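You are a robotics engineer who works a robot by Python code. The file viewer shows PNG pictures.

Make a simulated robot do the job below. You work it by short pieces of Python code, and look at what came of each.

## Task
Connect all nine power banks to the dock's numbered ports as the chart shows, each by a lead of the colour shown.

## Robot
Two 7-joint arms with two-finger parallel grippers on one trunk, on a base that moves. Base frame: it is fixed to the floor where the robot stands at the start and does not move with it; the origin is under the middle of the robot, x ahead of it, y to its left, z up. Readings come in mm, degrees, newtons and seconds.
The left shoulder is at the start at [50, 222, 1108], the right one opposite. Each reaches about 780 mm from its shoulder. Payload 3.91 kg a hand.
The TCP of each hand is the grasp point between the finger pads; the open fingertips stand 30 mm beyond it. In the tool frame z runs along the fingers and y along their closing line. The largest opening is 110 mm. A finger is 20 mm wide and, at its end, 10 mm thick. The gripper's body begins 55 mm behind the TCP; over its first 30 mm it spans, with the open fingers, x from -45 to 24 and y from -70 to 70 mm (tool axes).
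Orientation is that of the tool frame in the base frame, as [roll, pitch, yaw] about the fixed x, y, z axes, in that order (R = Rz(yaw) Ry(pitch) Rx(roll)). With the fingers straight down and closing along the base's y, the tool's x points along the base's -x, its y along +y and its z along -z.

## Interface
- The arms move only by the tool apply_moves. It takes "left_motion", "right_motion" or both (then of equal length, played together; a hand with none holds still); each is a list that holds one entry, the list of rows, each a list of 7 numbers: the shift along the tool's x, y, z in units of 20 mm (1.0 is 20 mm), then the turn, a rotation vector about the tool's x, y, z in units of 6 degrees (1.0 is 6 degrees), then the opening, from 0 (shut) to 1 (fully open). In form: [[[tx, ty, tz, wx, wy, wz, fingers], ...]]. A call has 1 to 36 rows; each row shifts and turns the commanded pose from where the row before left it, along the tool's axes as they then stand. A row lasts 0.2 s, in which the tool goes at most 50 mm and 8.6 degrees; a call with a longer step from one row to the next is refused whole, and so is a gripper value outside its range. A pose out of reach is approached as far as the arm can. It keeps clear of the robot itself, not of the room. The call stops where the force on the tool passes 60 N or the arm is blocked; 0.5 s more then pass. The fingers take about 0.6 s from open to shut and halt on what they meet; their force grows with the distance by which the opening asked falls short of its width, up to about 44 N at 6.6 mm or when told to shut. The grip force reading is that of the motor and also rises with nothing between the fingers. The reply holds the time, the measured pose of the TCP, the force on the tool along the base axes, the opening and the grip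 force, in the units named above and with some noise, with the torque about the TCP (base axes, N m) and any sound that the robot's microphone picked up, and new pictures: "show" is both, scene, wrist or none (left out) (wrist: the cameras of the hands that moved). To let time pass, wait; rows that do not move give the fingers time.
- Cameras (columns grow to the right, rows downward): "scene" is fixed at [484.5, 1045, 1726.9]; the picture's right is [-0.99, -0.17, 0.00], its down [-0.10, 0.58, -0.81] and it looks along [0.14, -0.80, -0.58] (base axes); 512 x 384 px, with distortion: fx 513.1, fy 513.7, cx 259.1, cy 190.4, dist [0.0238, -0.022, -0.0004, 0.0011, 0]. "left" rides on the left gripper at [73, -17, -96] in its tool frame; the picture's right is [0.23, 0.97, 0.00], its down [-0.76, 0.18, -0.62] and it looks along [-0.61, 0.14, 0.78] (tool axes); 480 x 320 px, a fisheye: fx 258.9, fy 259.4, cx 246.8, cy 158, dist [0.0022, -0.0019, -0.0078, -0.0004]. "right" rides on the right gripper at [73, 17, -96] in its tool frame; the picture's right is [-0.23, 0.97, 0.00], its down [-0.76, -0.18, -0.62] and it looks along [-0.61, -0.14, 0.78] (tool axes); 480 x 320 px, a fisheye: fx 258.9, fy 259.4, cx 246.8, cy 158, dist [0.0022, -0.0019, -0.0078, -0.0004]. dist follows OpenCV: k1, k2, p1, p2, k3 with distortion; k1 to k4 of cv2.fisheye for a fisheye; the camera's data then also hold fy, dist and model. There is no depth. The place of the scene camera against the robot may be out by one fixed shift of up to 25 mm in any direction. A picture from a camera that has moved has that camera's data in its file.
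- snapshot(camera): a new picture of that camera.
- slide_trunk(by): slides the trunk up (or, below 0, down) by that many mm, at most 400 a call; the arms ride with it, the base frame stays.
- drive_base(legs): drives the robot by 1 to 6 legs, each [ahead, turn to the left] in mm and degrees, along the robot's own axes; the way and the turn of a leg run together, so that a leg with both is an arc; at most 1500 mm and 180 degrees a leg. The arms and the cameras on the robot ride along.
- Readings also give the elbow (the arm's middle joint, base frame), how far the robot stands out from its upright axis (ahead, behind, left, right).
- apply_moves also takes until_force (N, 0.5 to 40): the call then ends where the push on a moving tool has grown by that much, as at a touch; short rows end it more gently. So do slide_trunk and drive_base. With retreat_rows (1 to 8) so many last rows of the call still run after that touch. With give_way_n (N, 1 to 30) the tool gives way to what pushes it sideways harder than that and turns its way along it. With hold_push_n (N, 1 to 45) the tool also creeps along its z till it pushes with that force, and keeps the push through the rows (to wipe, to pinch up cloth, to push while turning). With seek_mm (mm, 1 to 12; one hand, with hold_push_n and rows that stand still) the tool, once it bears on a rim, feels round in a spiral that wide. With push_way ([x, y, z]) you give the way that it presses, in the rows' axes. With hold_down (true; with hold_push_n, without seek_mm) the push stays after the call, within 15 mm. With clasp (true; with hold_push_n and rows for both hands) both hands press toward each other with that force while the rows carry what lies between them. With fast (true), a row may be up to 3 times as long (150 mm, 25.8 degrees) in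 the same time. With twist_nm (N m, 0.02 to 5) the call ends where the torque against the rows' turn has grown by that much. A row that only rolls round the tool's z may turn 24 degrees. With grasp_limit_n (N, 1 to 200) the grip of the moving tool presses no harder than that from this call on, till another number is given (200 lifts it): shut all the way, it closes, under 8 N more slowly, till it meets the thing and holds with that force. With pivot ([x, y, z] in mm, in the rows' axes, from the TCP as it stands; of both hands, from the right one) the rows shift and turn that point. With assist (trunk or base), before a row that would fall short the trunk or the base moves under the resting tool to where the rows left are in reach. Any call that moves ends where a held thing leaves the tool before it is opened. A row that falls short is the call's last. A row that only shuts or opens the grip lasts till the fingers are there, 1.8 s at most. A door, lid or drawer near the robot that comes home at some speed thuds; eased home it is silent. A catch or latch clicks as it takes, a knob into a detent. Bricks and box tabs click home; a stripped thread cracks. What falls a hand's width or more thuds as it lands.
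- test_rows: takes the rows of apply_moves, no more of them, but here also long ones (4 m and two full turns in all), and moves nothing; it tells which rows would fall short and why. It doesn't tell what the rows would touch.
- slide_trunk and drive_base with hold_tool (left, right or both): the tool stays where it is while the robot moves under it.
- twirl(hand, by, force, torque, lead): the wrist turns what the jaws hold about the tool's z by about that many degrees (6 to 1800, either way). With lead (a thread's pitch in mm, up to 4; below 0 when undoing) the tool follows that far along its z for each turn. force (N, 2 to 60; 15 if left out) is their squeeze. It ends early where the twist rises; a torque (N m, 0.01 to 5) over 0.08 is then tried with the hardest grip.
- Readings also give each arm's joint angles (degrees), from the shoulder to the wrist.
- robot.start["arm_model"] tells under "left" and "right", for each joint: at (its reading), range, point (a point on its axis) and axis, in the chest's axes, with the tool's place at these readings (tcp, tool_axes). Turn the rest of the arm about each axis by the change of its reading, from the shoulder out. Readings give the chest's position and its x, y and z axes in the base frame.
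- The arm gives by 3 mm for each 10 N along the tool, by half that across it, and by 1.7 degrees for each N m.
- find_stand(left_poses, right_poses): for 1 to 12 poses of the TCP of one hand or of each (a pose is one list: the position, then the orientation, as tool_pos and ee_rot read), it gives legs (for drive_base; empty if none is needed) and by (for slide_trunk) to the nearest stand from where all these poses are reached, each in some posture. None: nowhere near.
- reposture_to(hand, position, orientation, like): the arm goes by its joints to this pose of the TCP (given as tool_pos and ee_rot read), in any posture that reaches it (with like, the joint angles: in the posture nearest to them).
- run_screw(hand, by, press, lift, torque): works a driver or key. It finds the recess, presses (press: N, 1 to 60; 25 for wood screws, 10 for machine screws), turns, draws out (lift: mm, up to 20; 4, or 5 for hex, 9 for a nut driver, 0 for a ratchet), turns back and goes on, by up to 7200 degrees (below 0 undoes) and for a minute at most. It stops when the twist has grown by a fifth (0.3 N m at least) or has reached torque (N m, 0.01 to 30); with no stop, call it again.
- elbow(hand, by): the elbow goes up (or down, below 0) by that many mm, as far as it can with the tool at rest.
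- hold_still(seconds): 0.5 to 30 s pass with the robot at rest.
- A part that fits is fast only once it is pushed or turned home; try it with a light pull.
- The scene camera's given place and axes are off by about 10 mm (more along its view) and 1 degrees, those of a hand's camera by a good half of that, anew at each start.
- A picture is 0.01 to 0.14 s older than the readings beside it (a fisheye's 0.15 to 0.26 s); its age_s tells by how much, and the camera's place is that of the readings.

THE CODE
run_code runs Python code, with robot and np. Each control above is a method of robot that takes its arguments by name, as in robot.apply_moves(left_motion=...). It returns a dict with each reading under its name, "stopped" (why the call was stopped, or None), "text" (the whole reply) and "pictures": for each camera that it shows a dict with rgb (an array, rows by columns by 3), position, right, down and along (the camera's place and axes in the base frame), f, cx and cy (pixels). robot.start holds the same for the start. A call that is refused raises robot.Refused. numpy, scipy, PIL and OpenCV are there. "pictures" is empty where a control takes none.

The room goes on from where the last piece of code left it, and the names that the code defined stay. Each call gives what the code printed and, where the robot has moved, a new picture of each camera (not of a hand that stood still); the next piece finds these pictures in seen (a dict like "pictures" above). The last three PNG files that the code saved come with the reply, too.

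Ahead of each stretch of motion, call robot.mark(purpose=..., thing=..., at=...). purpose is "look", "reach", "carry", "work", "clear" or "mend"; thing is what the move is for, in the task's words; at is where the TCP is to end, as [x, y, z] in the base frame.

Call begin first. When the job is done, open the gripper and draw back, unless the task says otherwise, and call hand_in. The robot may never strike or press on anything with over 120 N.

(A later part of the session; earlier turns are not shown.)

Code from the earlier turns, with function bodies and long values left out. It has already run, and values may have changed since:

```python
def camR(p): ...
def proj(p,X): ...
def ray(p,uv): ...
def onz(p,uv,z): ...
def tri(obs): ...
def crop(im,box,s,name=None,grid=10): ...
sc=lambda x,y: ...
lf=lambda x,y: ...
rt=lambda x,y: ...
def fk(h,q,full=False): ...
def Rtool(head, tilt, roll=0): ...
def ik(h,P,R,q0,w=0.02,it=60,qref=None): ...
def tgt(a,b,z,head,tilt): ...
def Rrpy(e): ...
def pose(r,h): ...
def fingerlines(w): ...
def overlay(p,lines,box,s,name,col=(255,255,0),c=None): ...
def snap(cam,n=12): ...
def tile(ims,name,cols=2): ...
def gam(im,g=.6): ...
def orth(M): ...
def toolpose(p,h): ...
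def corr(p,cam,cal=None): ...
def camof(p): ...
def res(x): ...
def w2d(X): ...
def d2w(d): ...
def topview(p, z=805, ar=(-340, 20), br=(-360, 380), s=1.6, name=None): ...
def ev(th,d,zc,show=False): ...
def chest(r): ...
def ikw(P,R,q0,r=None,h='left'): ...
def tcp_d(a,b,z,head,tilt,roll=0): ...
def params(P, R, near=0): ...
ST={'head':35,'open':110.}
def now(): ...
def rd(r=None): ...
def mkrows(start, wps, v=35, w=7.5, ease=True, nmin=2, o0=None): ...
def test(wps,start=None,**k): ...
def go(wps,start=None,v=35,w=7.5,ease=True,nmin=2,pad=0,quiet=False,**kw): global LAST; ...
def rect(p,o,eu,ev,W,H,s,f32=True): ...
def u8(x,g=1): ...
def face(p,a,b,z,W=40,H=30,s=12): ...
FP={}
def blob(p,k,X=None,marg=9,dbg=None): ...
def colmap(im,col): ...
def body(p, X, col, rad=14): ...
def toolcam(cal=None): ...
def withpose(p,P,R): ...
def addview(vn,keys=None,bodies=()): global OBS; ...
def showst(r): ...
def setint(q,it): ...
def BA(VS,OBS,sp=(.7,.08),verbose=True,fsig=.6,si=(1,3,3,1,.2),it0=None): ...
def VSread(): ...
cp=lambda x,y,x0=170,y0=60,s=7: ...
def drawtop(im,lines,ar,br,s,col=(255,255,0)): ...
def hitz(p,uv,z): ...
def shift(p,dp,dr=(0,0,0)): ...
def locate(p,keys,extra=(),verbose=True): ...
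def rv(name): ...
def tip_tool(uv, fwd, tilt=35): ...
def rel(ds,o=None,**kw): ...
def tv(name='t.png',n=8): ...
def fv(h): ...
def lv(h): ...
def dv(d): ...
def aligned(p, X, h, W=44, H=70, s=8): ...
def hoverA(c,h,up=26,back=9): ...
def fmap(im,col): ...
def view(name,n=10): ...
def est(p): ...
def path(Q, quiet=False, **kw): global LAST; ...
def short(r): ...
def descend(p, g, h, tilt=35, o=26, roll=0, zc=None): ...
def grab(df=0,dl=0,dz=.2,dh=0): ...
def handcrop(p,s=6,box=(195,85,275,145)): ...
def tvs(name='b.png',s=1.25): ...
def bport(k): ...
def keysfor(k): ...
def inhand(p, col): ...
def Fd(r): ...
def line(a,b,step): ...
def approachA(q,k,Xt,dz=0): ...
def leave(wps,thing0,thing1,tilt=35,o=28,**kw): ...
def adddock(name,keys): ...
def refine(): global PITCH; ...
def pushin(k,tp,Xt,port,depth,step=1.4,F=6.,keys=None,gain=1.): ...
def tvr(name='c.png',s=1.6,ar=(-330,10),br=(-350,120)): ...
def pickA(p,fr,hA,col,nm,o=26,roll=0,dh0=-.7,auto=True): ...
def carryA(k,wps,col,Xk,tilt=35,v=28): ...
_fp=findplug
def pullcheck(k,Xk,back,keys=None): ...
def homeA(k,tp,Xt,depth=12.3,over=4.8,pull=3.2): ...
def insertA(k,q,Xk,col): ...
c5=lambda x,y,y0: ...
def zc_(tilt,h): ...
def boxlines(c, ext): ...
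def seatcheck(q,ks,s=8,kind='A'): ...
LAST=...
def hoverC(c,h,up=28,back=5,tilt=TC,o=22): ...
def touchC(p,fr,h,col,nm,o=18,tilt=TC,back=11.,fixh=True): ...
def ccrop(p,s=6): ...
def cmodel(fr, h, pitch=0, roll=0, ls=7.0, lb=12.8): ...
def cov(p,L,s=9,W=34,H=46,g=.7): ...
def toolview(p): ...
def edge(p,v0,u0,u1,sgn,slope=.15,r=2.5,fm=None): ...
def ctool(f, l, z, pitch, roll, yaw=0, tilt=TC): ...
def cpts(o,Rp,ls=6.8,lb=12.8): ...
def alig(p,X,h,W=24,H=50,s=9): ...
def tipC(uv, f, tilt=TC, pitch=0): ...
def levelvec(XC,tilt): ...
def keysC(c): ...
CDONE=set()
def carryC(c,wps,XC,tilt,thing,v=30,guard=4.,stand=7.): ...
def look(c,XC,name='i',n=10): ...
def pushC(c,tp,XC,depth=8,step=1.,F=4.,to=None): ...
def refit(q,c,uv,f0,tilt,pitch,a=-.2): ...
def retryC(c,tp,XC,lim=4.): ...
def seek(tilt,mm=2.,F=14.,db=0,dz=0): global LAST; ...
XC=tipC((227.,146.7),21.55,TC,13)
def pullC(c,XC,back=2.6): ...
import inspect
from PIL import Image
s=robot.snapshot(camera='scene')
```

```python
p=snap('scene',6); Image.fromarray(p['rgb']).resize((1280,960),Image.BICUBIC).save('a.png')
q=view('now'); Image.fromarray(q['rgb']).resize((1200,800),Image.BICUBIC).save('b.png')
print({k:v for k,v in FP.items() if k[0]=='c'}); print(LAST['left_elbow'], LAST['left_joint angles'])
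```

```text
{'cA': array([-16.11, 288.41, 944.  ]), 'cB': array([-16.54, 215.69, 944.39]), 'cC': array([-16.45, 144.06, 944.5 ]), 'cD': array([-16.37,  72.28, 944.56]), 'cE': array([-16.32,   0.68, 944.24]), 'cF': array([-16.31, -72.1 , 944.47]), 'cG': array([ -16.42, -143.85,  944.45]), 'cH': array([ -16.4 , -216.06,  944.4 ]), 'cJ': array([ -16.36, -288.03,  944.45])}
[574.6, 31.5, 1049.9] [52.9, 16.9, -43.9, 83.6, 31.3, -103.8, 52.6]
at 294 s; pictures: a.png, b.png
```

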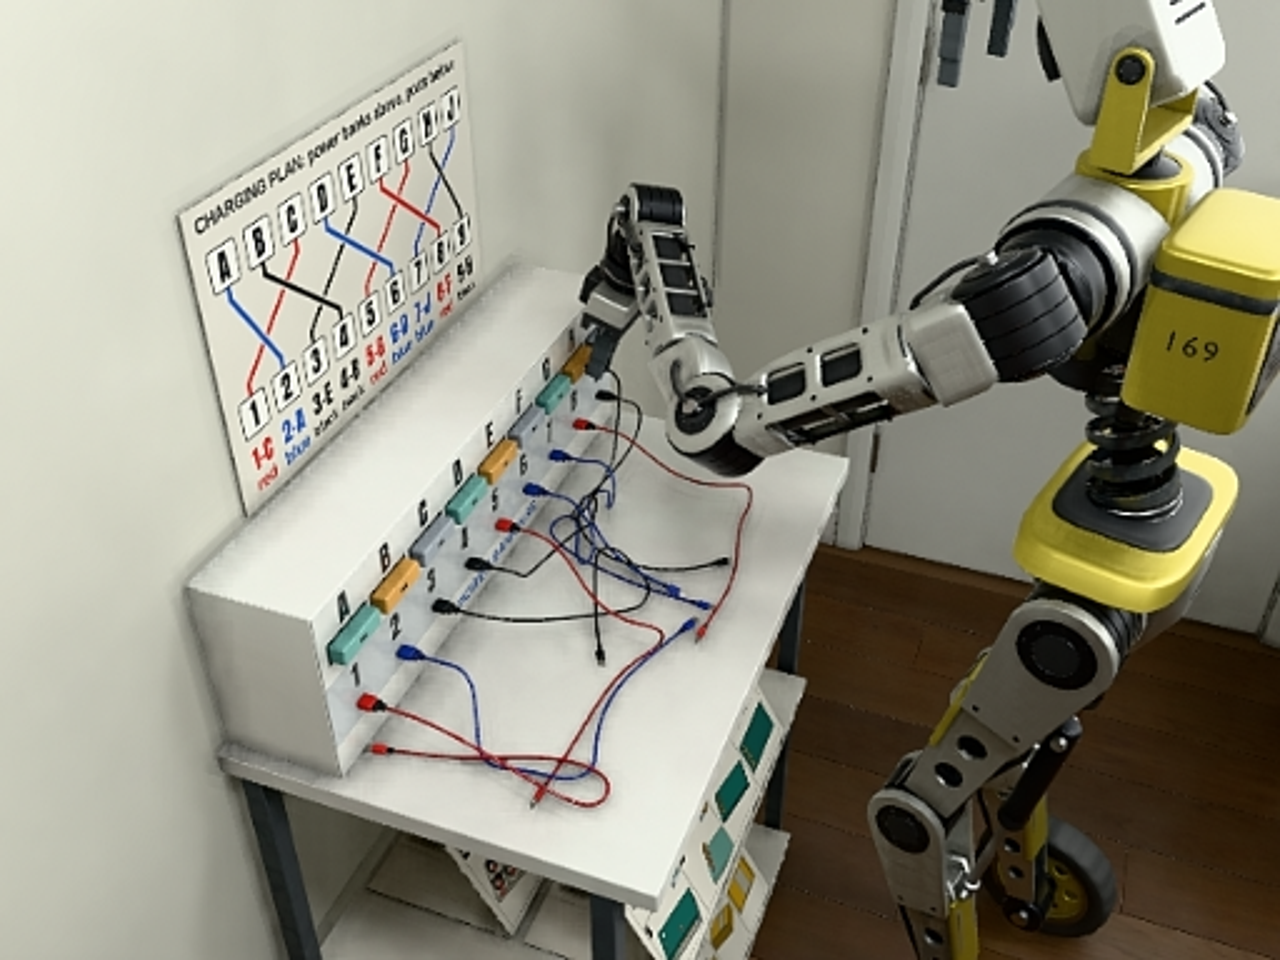

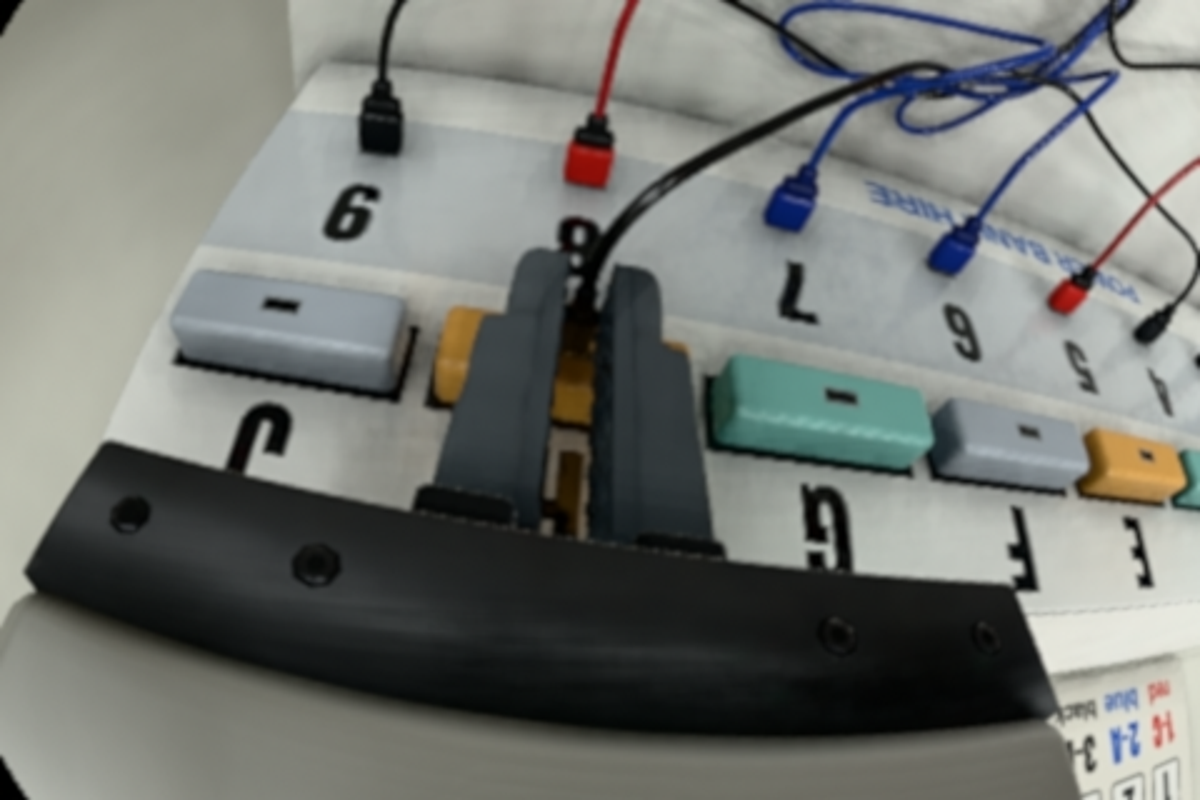

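```python
print([ (j['range']) for j in robot.start['arm_model']['left']['joints']] if 'joints' in robot.start['arm_model']['left'] else robot.start['arm_model']['left'])
a0=ST['aim'].copy()
w=[(-48,-217,976,0,17,0,20),(-100,-175,965,-25,12,0,20),(-140,-110,905,-75,6,0,20)]
test(w+[hoverC((-232,-90),-140)],start=a0)
test(w+[hoverC((-235,-16),-180)],start=a0)
test(w[:1]+[(-100,-175,965,25,12,0,20),(-140,-110,905,75,6,0,20),hoverC((-235,-16),180)],start=a0)
```

```text
{'at': [148.09, 25.83, -106.46, 72.4, -42.53, 115.16, -130.09], 'range': [[-66.0, 170.0], [-23.0, 147.0], [-147.0, 147.0], [2.0, 144.0], [-164.0, 164.0], [-115.0, 115.0], [-172.0, 172.0]], 'point': [[50.0, 157.8, 0.0], [50.0, 222.2, 0.0], [92.5, 261.1, 68.2], [200.8, 334.7, 231.5], [260.9, 284.5, 284.1], [375.2, 149.2, 367.6], [375.3, 149.1, 312.6]], 'axis': [[0.0, -1.0, 0.0], [-0.8488, 0.0, 0.5287], [-0.4758, -0.4358, -0.764], [0.7488, 0.255, -0.6118], [-0.5837, 0.691, -0.4264], [0.764, 0.6452, -0.0005], [-0.0005, 0.0013, 1.0]], 'slides': [False, False, False, False, False, False, False], 'tcp': [375.3, 148.9, 177.6], 'tool_axes': [[-1.0, -0.0016, -0.0005], [-0.0016, 1.0, -0.0013], [0.0005, -0.0013, -1.0]]}
22 rows every row is in reach
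27 rows every row is in reach
27 rows left hand would fall short: row 19, 20, 21, 22, 23, 24, 25, 26 (row 19: joint 6, 7 at its end (1 is at the shoulder); short by 10.0 mm and 7.0 degrees; another posture of the arm reaches the last pose; with assist the robot looks for a place from which the rows are in reach)
at 294 s; pictures: scene
```

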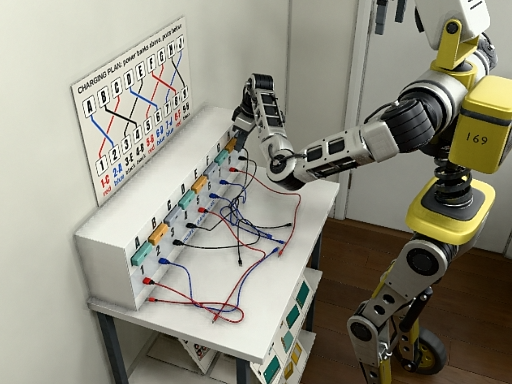

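```python
r=leave([(-100,-180,962,-30,12,0,20),(-135,-125,890,-90,6,0,20)],'black lead in bank H','small plug of the black lead from port 4',tilt=17.6,o=20)
p=view('knot2',16); Image.fromarray(gam(p['rgb'],.8)).resize((1440,960),Image.BICUBIC).save('a.png')
topview(p,806,(-270,0),(-200,60),4,name='b.png')
```

```text
15 rows every row is in reach
t 298.5 read [-136.1  -123.02  888.48  -89.93    6.2     0.  ] F [0.68 0.66 0.5 ] w 20.0 0.0 q [ 48  46 -55 103  66 -92 -28] []
at 299 s; pictures: scene, left, a.png, b.png
```

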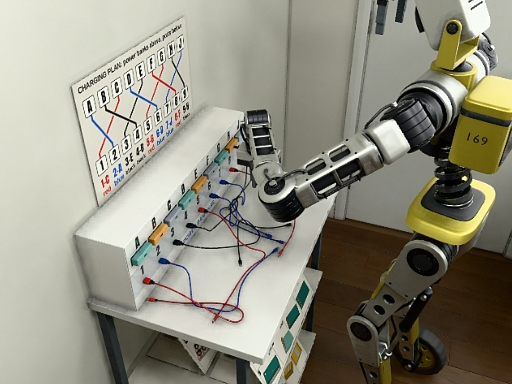

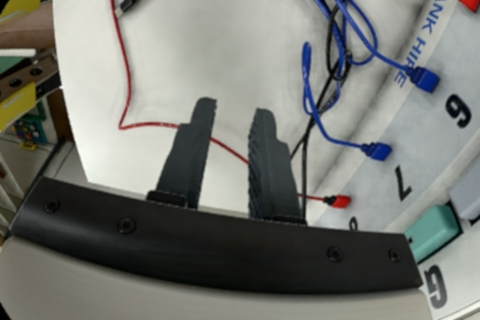

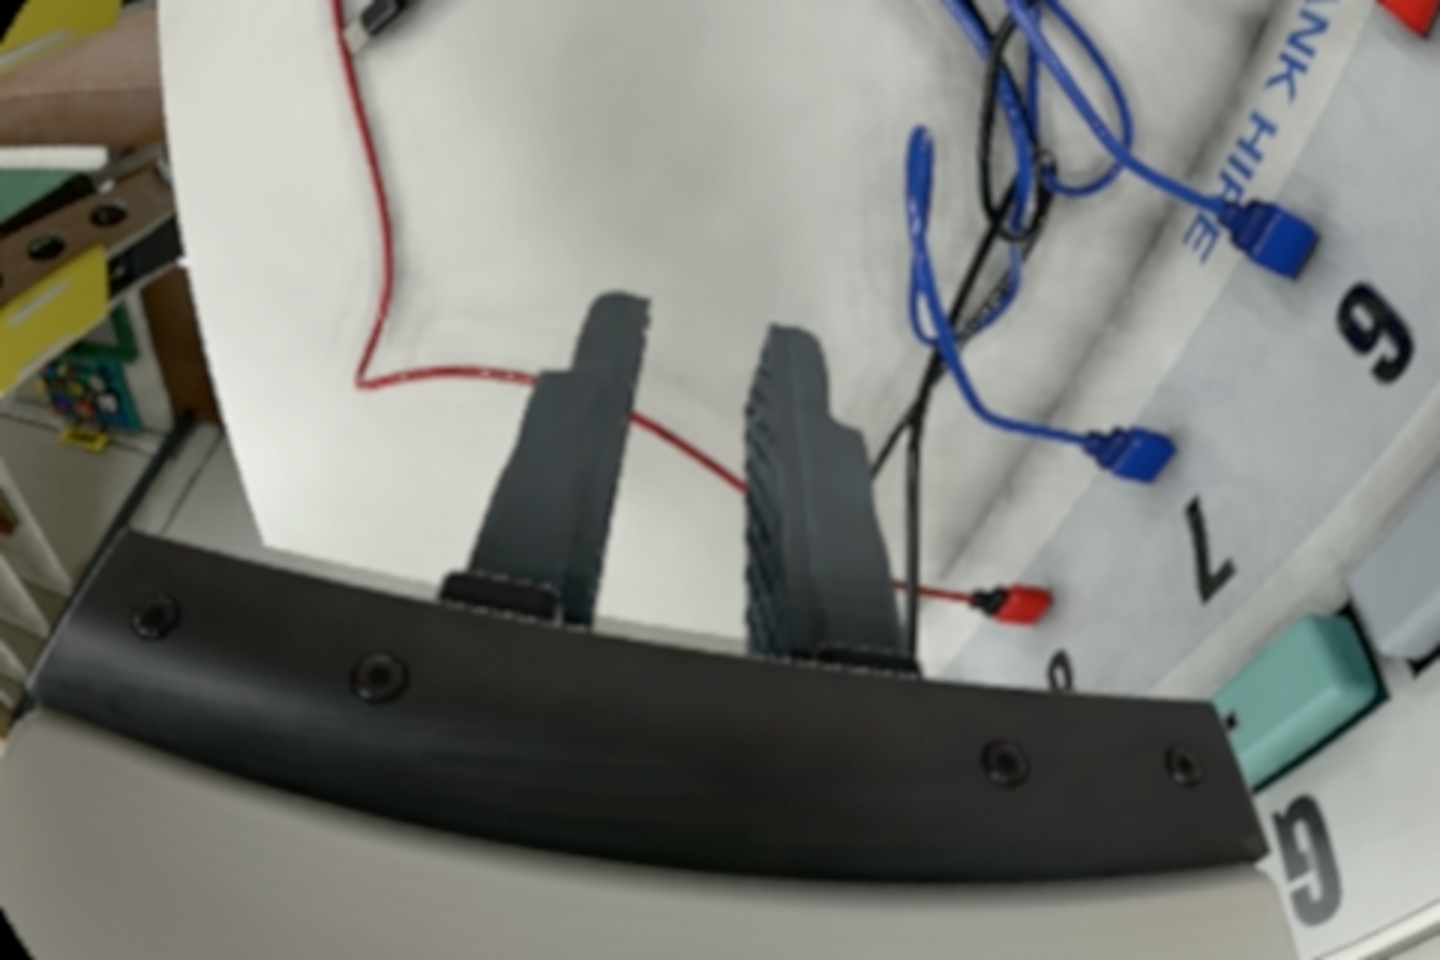

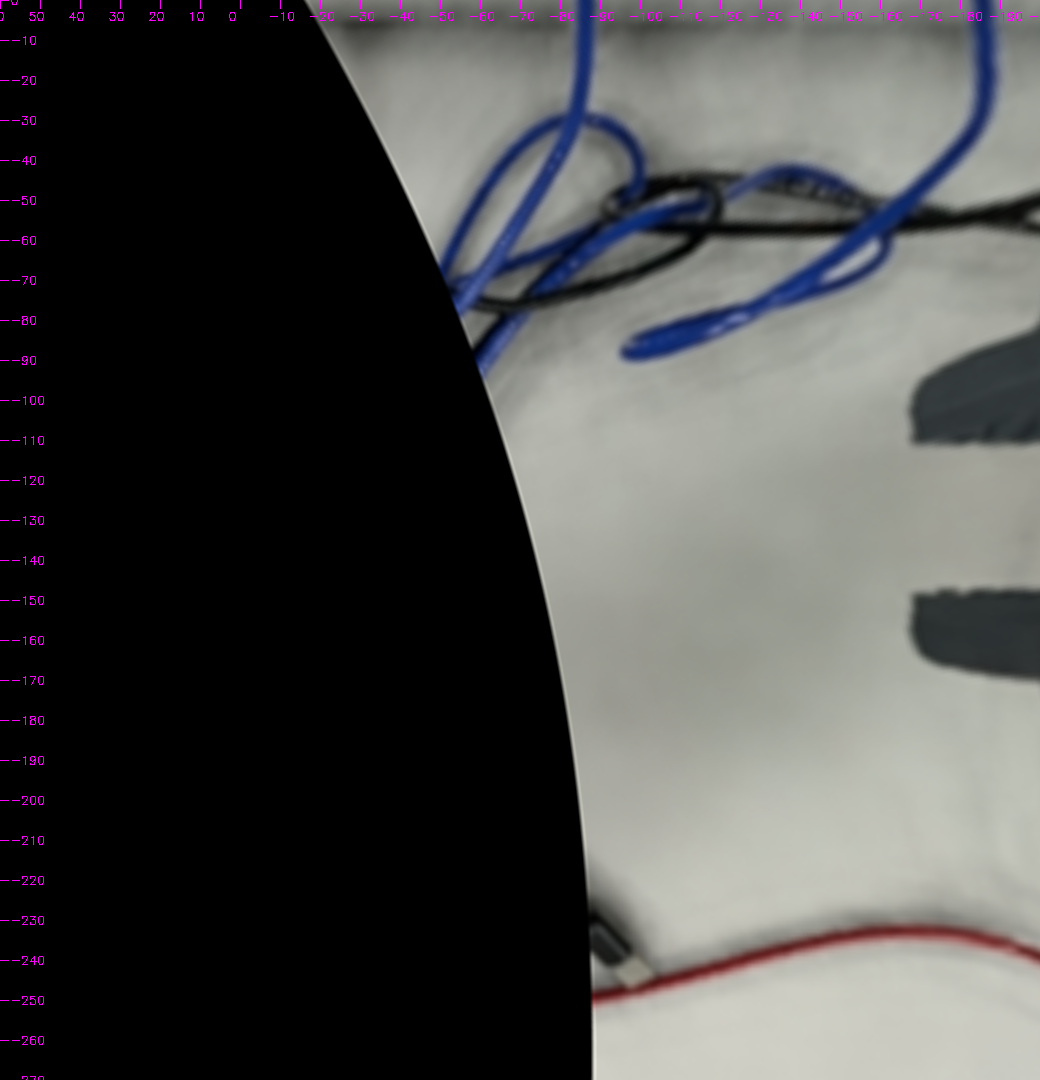

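```python
robot.mark(purpose='look',thing='the knot of the leads, to choose which small plug can be drawn out first',at=tcp_d(-160,-38,872,-100,6)[0].round().tolist())
r=go([(-160,-38,872,-100,6,0,20)],start=ST['aim'],pad=1,quiet=True); short(r)
p=view('knot3',20); Image.fromarray(gam(p['rgb'],.7)[0:200,100:440]).resize((1530,900),Image.BICUBIC).save('a.png')
topview(p,806,(-270,0),(-180,60),4.5,name='b.png')
```

```text
t 300.1 read [-160.49  -36.97  872.46  -99.92    6.      0.1 ] F [ 0.69 -0.36  0.1 ] w 20.0 0.0 q [ 40  63 -52 110  72 -85 -44] []
at 300 s; pictures: scene, left, a.png, b.png
```

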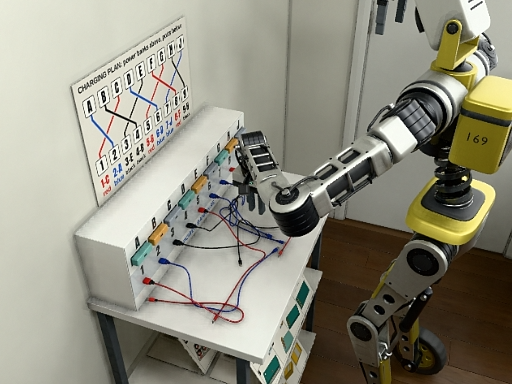

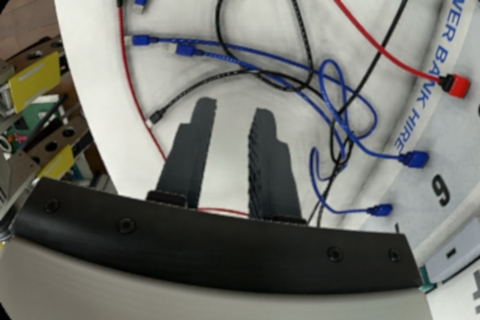

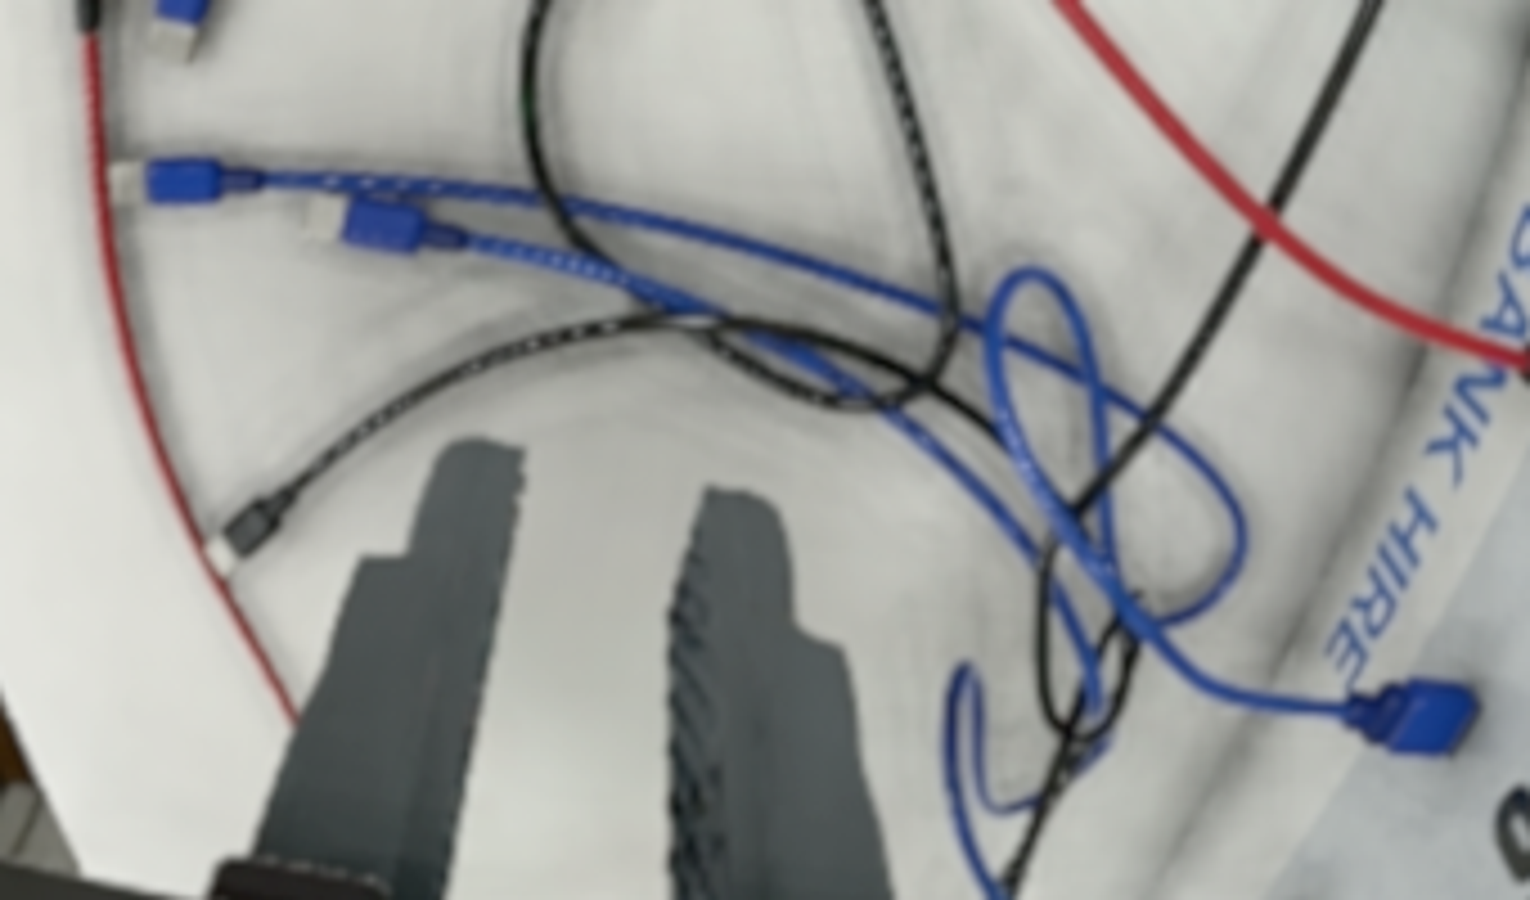

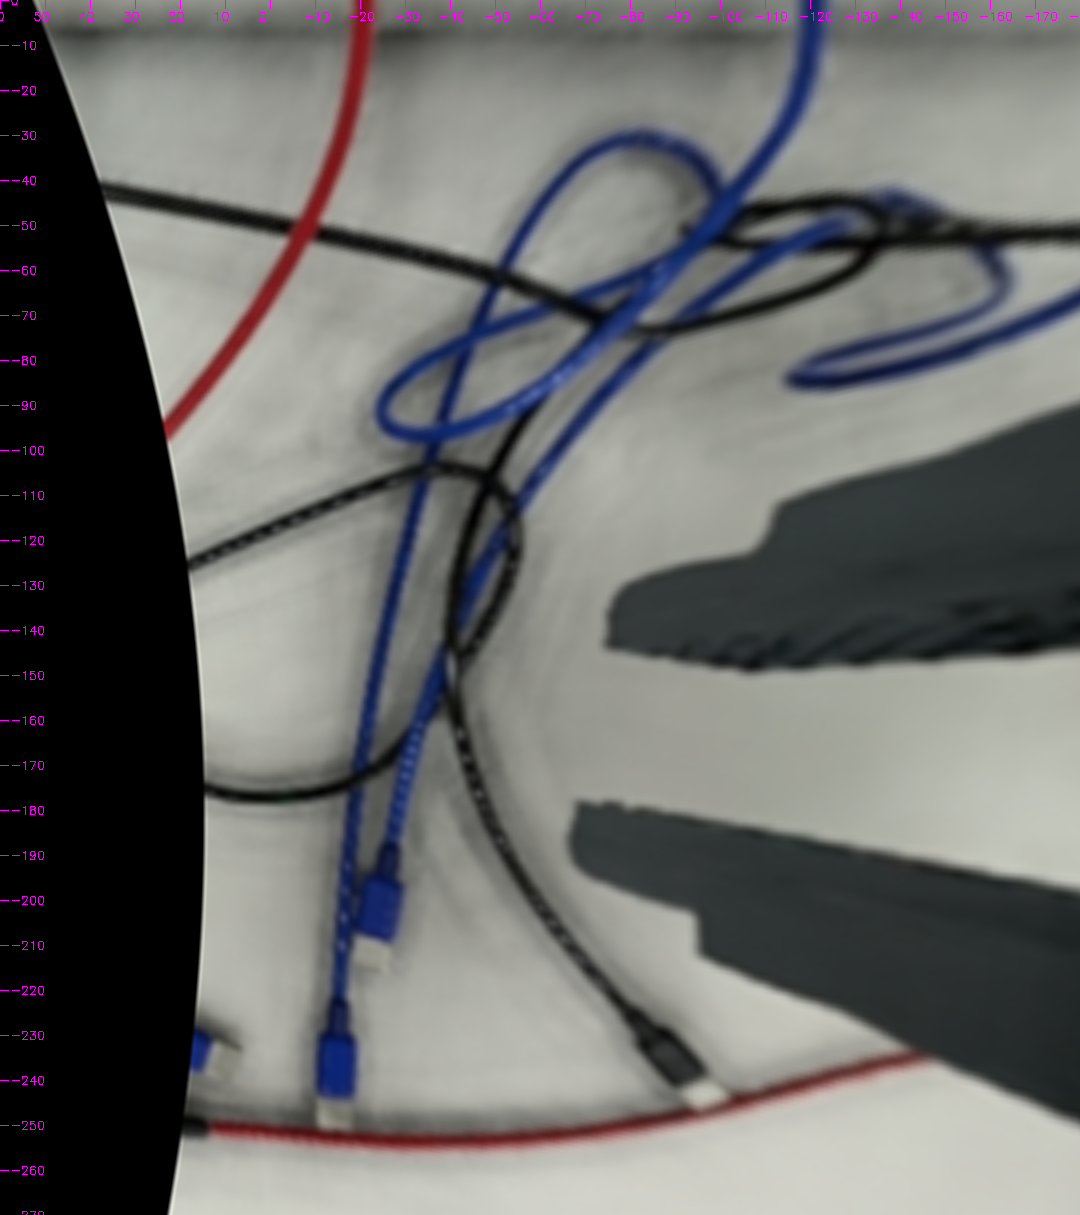

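```python
w=hoverC((-233,-88),-138)
robot.mark(purpose='reach',thing='small plug of the black lead from port 4',at=tcp_d(*w[:6])[0].round().tolist())
r=go([w],start=ST['aim'],pad=1,quiet=True); short(r)
p=view('hb2',16); fr,h,w_,im=_fp(p,np.array([-238.,-93.]),-138,'black' if 'black' in inspect.getsource(fmap) else 'k','C')
print(fr,h,w_)
tile([im,crop(gam(p['rgb'],.6),(195,60,265,150),7,grid=5)],'a.png')
topview(p,803,(-265,-195),(-125,-55),10,name='b.png')
```

```text
t 301.9 read [-226.17  -82.84  830.45 -138.1     5.8     0.3 ] F [-0.21 -0.45  0.1 ] w 21.1 0.0 q [ 38  57 -61 116  64 -84 -70] []
[-241.55  -96.62  805.  ] -136.806510576018 8.8
at 302 s; pictures: scene, left, a.png, b.png
```

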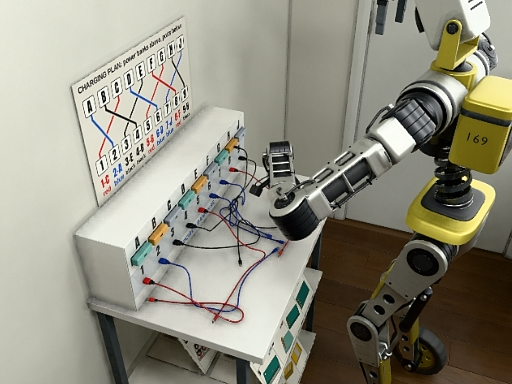

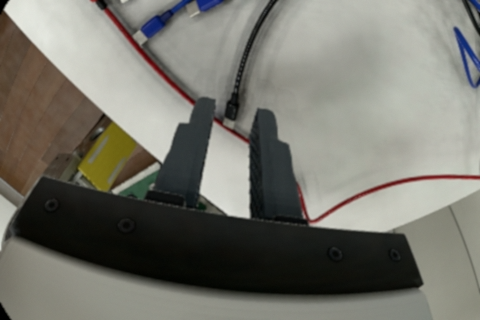

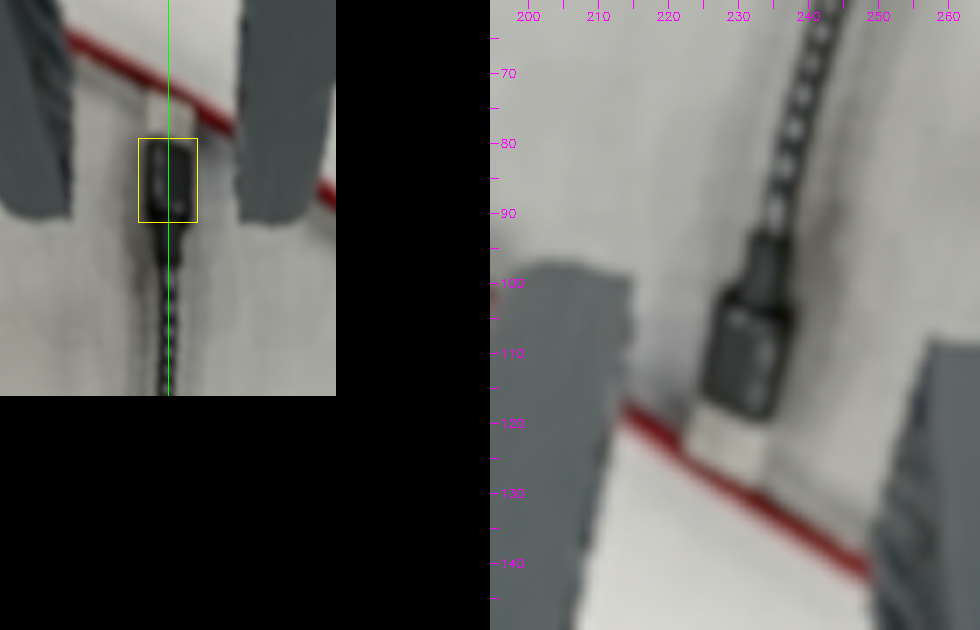

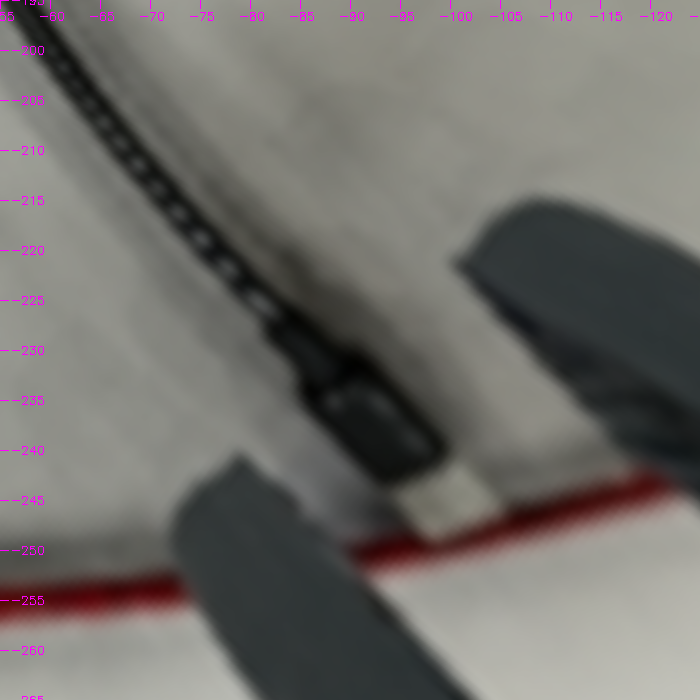

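```python
p2,e,df,dl,im=touchC(p,fr,-137.,'black','b2',o=16,back=12.)
tile([im,ccrop(p2)],'a.png')
```

```text
t 304.7 read [-232.46  -87.69  802.06 -136.94    6.     -0.1 ] F [ 0.43 -0.11  1.9 ] w 16.1 0.1 q [ 36  55 -65 114  61 -80 -68] ['stopped in row 11 (left hand): the force on the tool changed by as much as was asked; the ']
est [-231.71  -88.12  802.6  -137.01    5.99   -0.09] zt 801.1967283439085 front ahead 9.558603082750167 left -1.7944878711715782 dh 0.013506448486566569
at 305 s; pictures: scene, left, a.png
```

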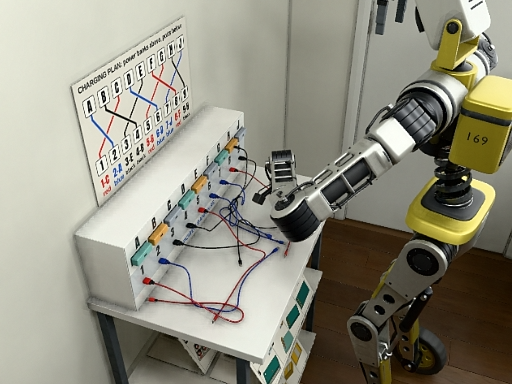

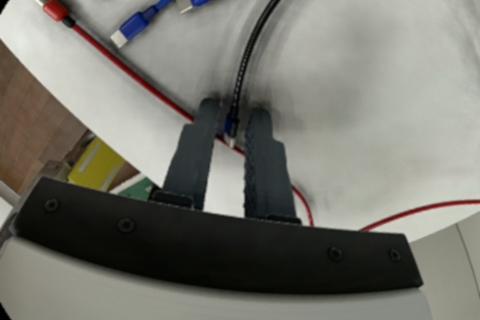

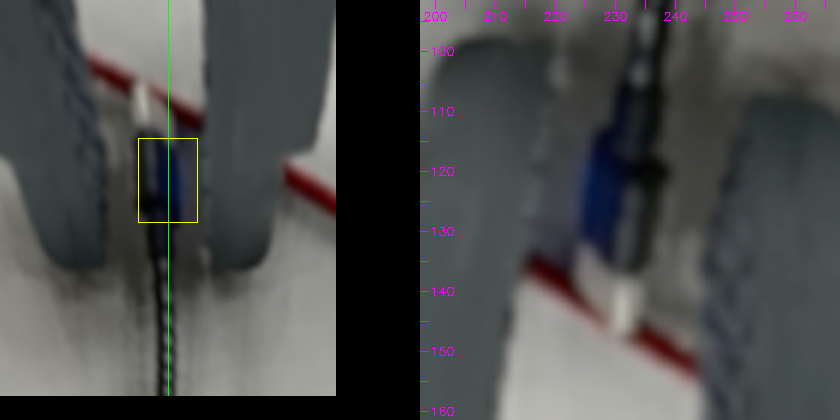

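```python
ims=[]
for i in range(3):
    q=snap('left',1); ims.append(crop(gam(q['rgb'],.6),(205,95,260,160),8,grid=5))
q=view('tb2b',16); ims.append(crop(gam(q['rgb'],.6),(205,95,260,160),8,grid=5))
tile(ims,'a.png',cols=4)
tvr('c.png',s=5,ar=(-290,-160),br=(-160,60))
```

```text
at 305 s; pictures: a.png, c.png
```

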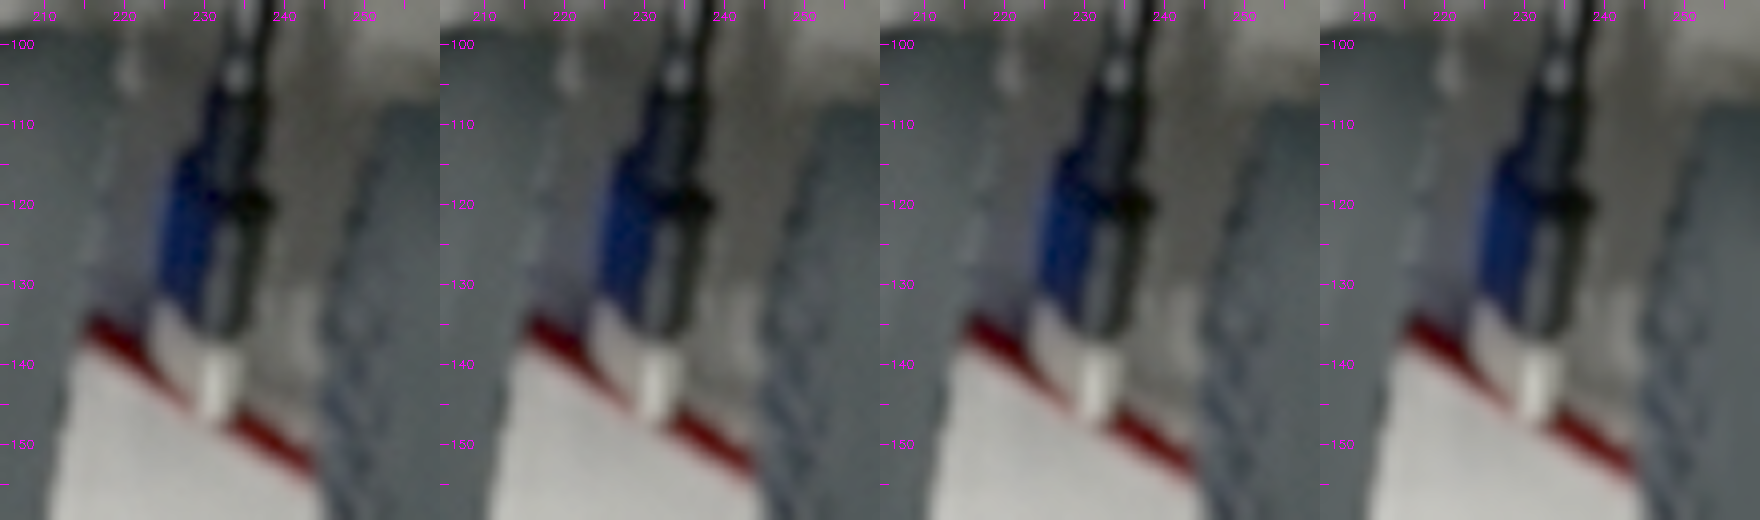

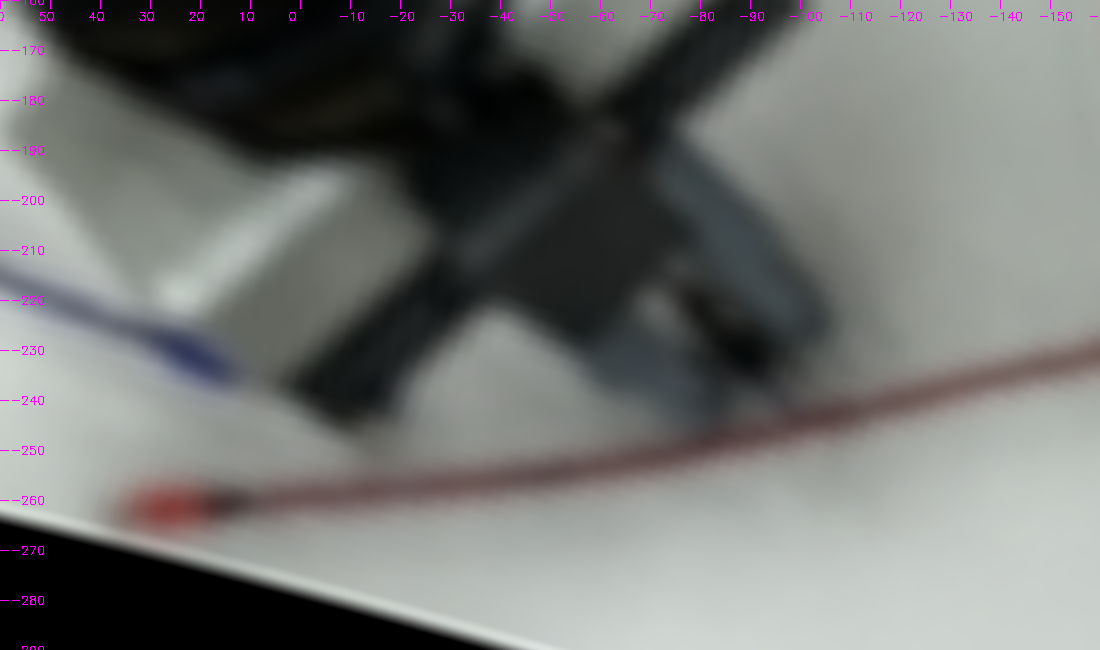

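```python
robot.mark(purpose='mend',thing='small plug of the black lead from port 4, standing on its edge: tip it flat',at=tcp_d(*(ST['aim']+[0,0,6,0,0,0]))[0].round().tolist())
a=ST['aim'].copy(); a[2]=807.6
r=path([(*a,17),(*a,17)])
q=view('tb2c',12); print(est(q))
tile([crop(gam(q['rgb'],.6),(200,90,265,160),10,grid=5),topview(q,804,(-265,-195),(-125,-55),10)],'a.png')
```

```text
t 305.3 read [-233.39  -86.66  807.66 -136.94    6.     -0.1 ] F [ 0.31 -0.04  0.3 ] w 16.1 0.2 q [ 36  56 -64 115  62 -81 -68] []
[-233.32  -87.4   807.46 -136.96    5.98   -0.04]
at 305 s; pictures: scene, left, a.png
```

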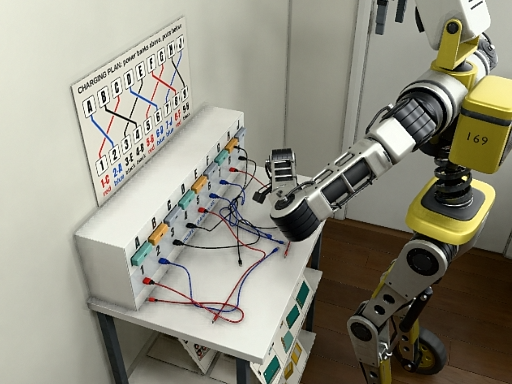

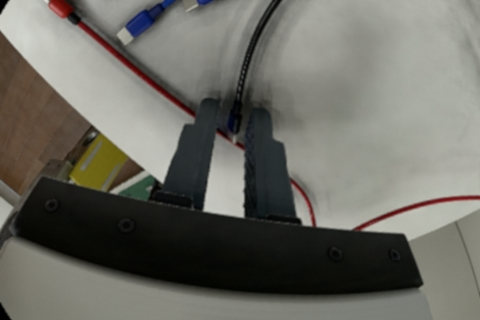

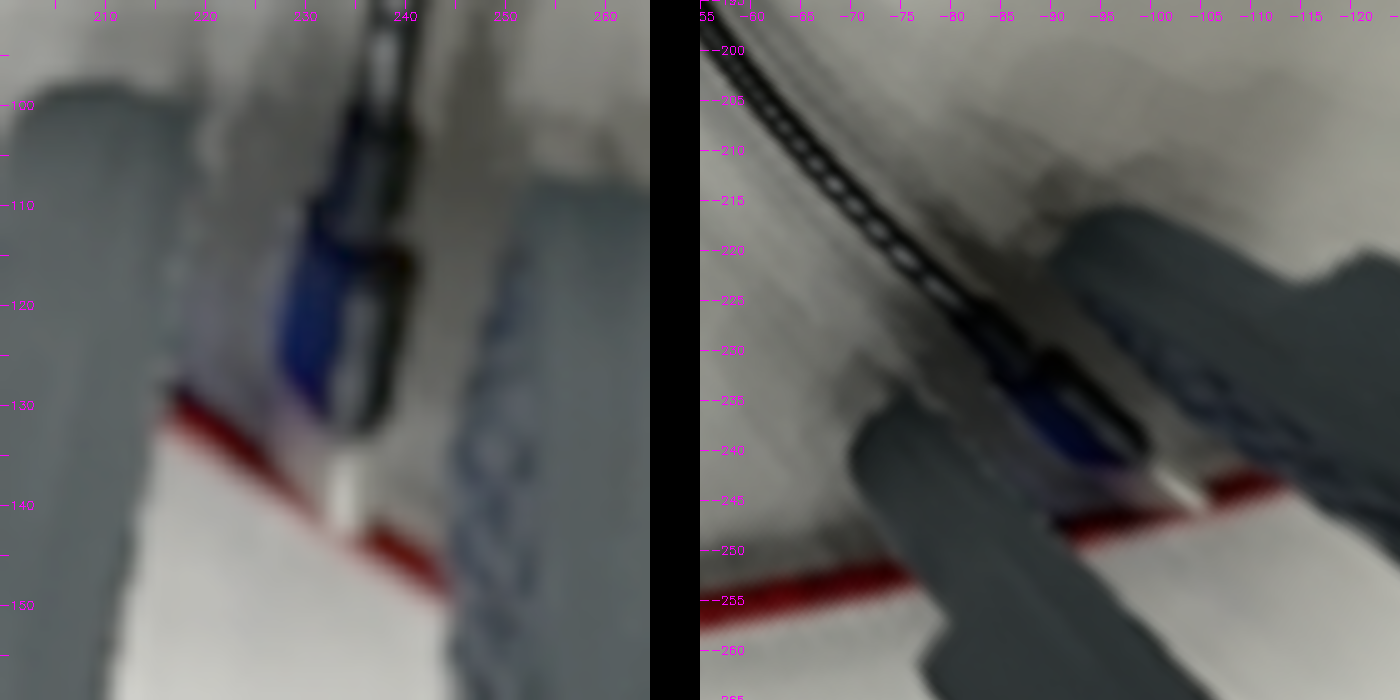

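```python
a=ST['aim'].copy(); a[2]=805.8; b=a.copy(); b[:3]+=10.5*lv(a[3])-1.0*fv(a[3])
r=path([(*x,17) for x in [a]+line(a,b,3.5)+[b]])
q=view('tb2d',12); print(est(q))
tile([crop(gam(q['rgb'],.6),(200,90,265,160),10,grid=5),topview(q,804,(-265,-195),(-125,-55),10)],'a.png')
```

```text
t 306.6 read [-225.64  -94.72  805.76 -136.94    6.     -0.1 ] F [ 0.02 -0.1   0.9 ] w 16.1 0.1 q [ 37  54 -64 112  62 -81 -69] []
[-225.75  -94.8   805.78 -136.97    5.98   -0.13]
at 307 s; pictures: scene, left, a.png
```

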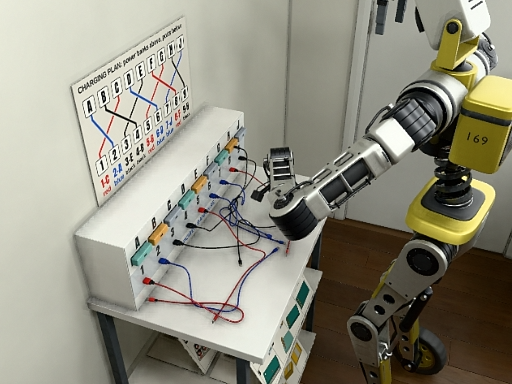

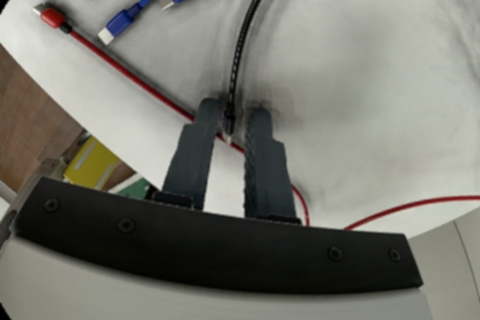

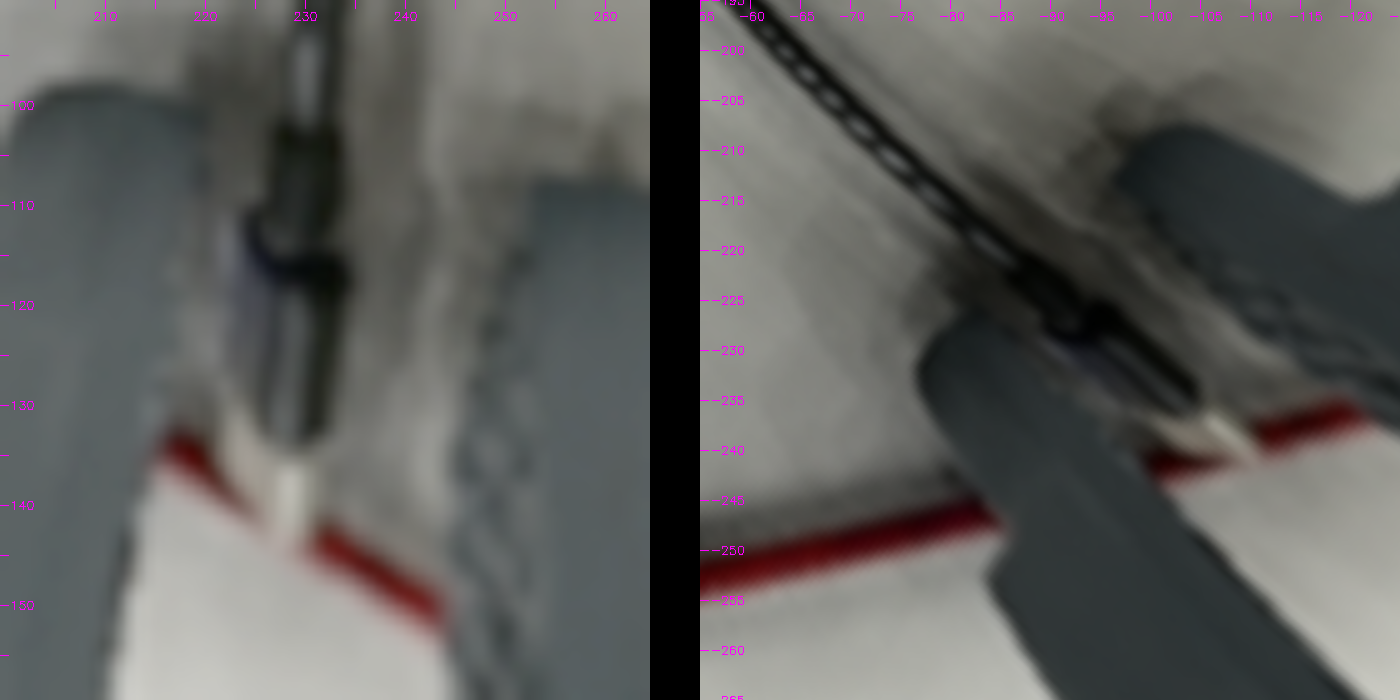

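```python
a=ST['aim'].copy(); a[2]=803.6; a[:3]+=-1.8*lv(a[3])
robot.mark(purpose='reach',thing='small plug of the black lead from port 4',at=tcp_d(*a)[0].round().tolist())
r=path([(*a,15),(*a,0),(*a,0)])
q=view('gb2',10)
tile([crop(gam(q['rgb'],.6),(200,90,265,160),10,grid=5)],'a.png',cols=1)
wps=[(-240,-112,822,-135,6,0,0),(-275,-185,830,-130,6,0,0),(-296,-243,815,-126,6,0,0)]
test(wps,start=ST['aim'])
```

```text
t 307.6 read [-225.3   -92.5   804.86 -136.94    6.     -0.1 ] F [ 1.08  0.23 -0.5 ] w 4.5 44.4 q [ 37  54 -64 113  61 -81 -68] []
7 rows every row is in reach
at 308 s; pictures: scene, left, a.png
```

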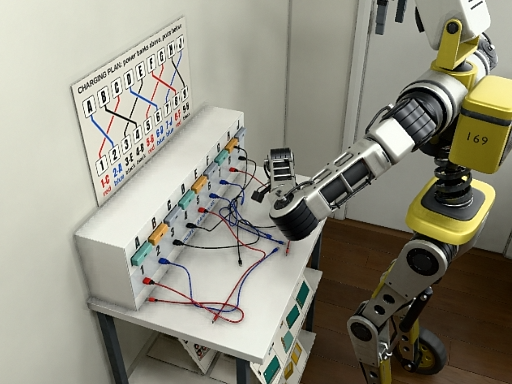

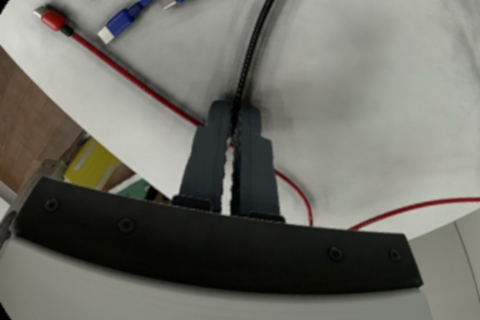

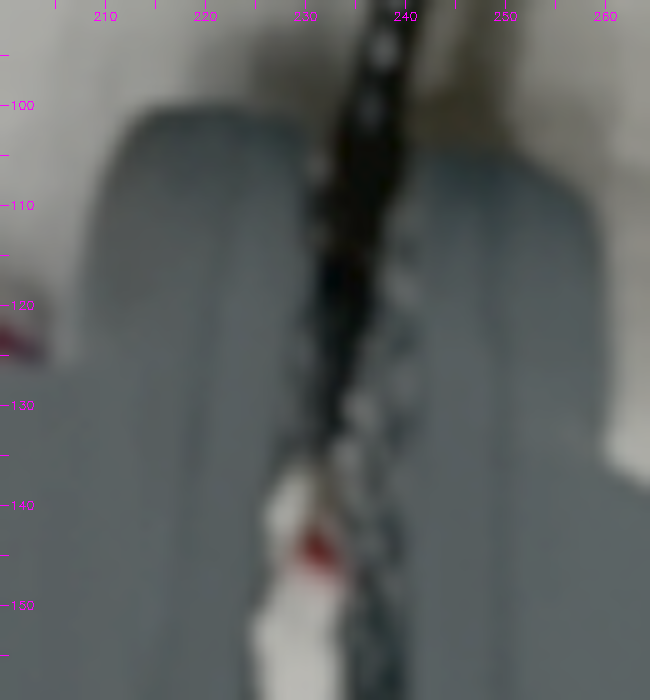

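```python
robot.mark(purpose='mend',thing='black lead from port 4: draw its loop out of the knot and lay the small plug down flat',at=tcp_d(*wps[-1][:6])[0].round().tolist())
r=go(wps,start=ST['aim'],v=25,pad=1,quiet=True,until_force=4.); short(r)
tvs('b.png'); tvr('c.png',s=2.5,ar=(-330,10),br=(-300,150))
```

```text
t 315.0 read [-294.88 -241.71  814.75 -126.3     5.8     0.3 ] F [ 0.17 -0.78 -0.9 ] w 4.5 43.9 q [ 39  28 -70 113  49 -94 -37] []
at 315 s; pictures: scene, left, b.png, c.png
```

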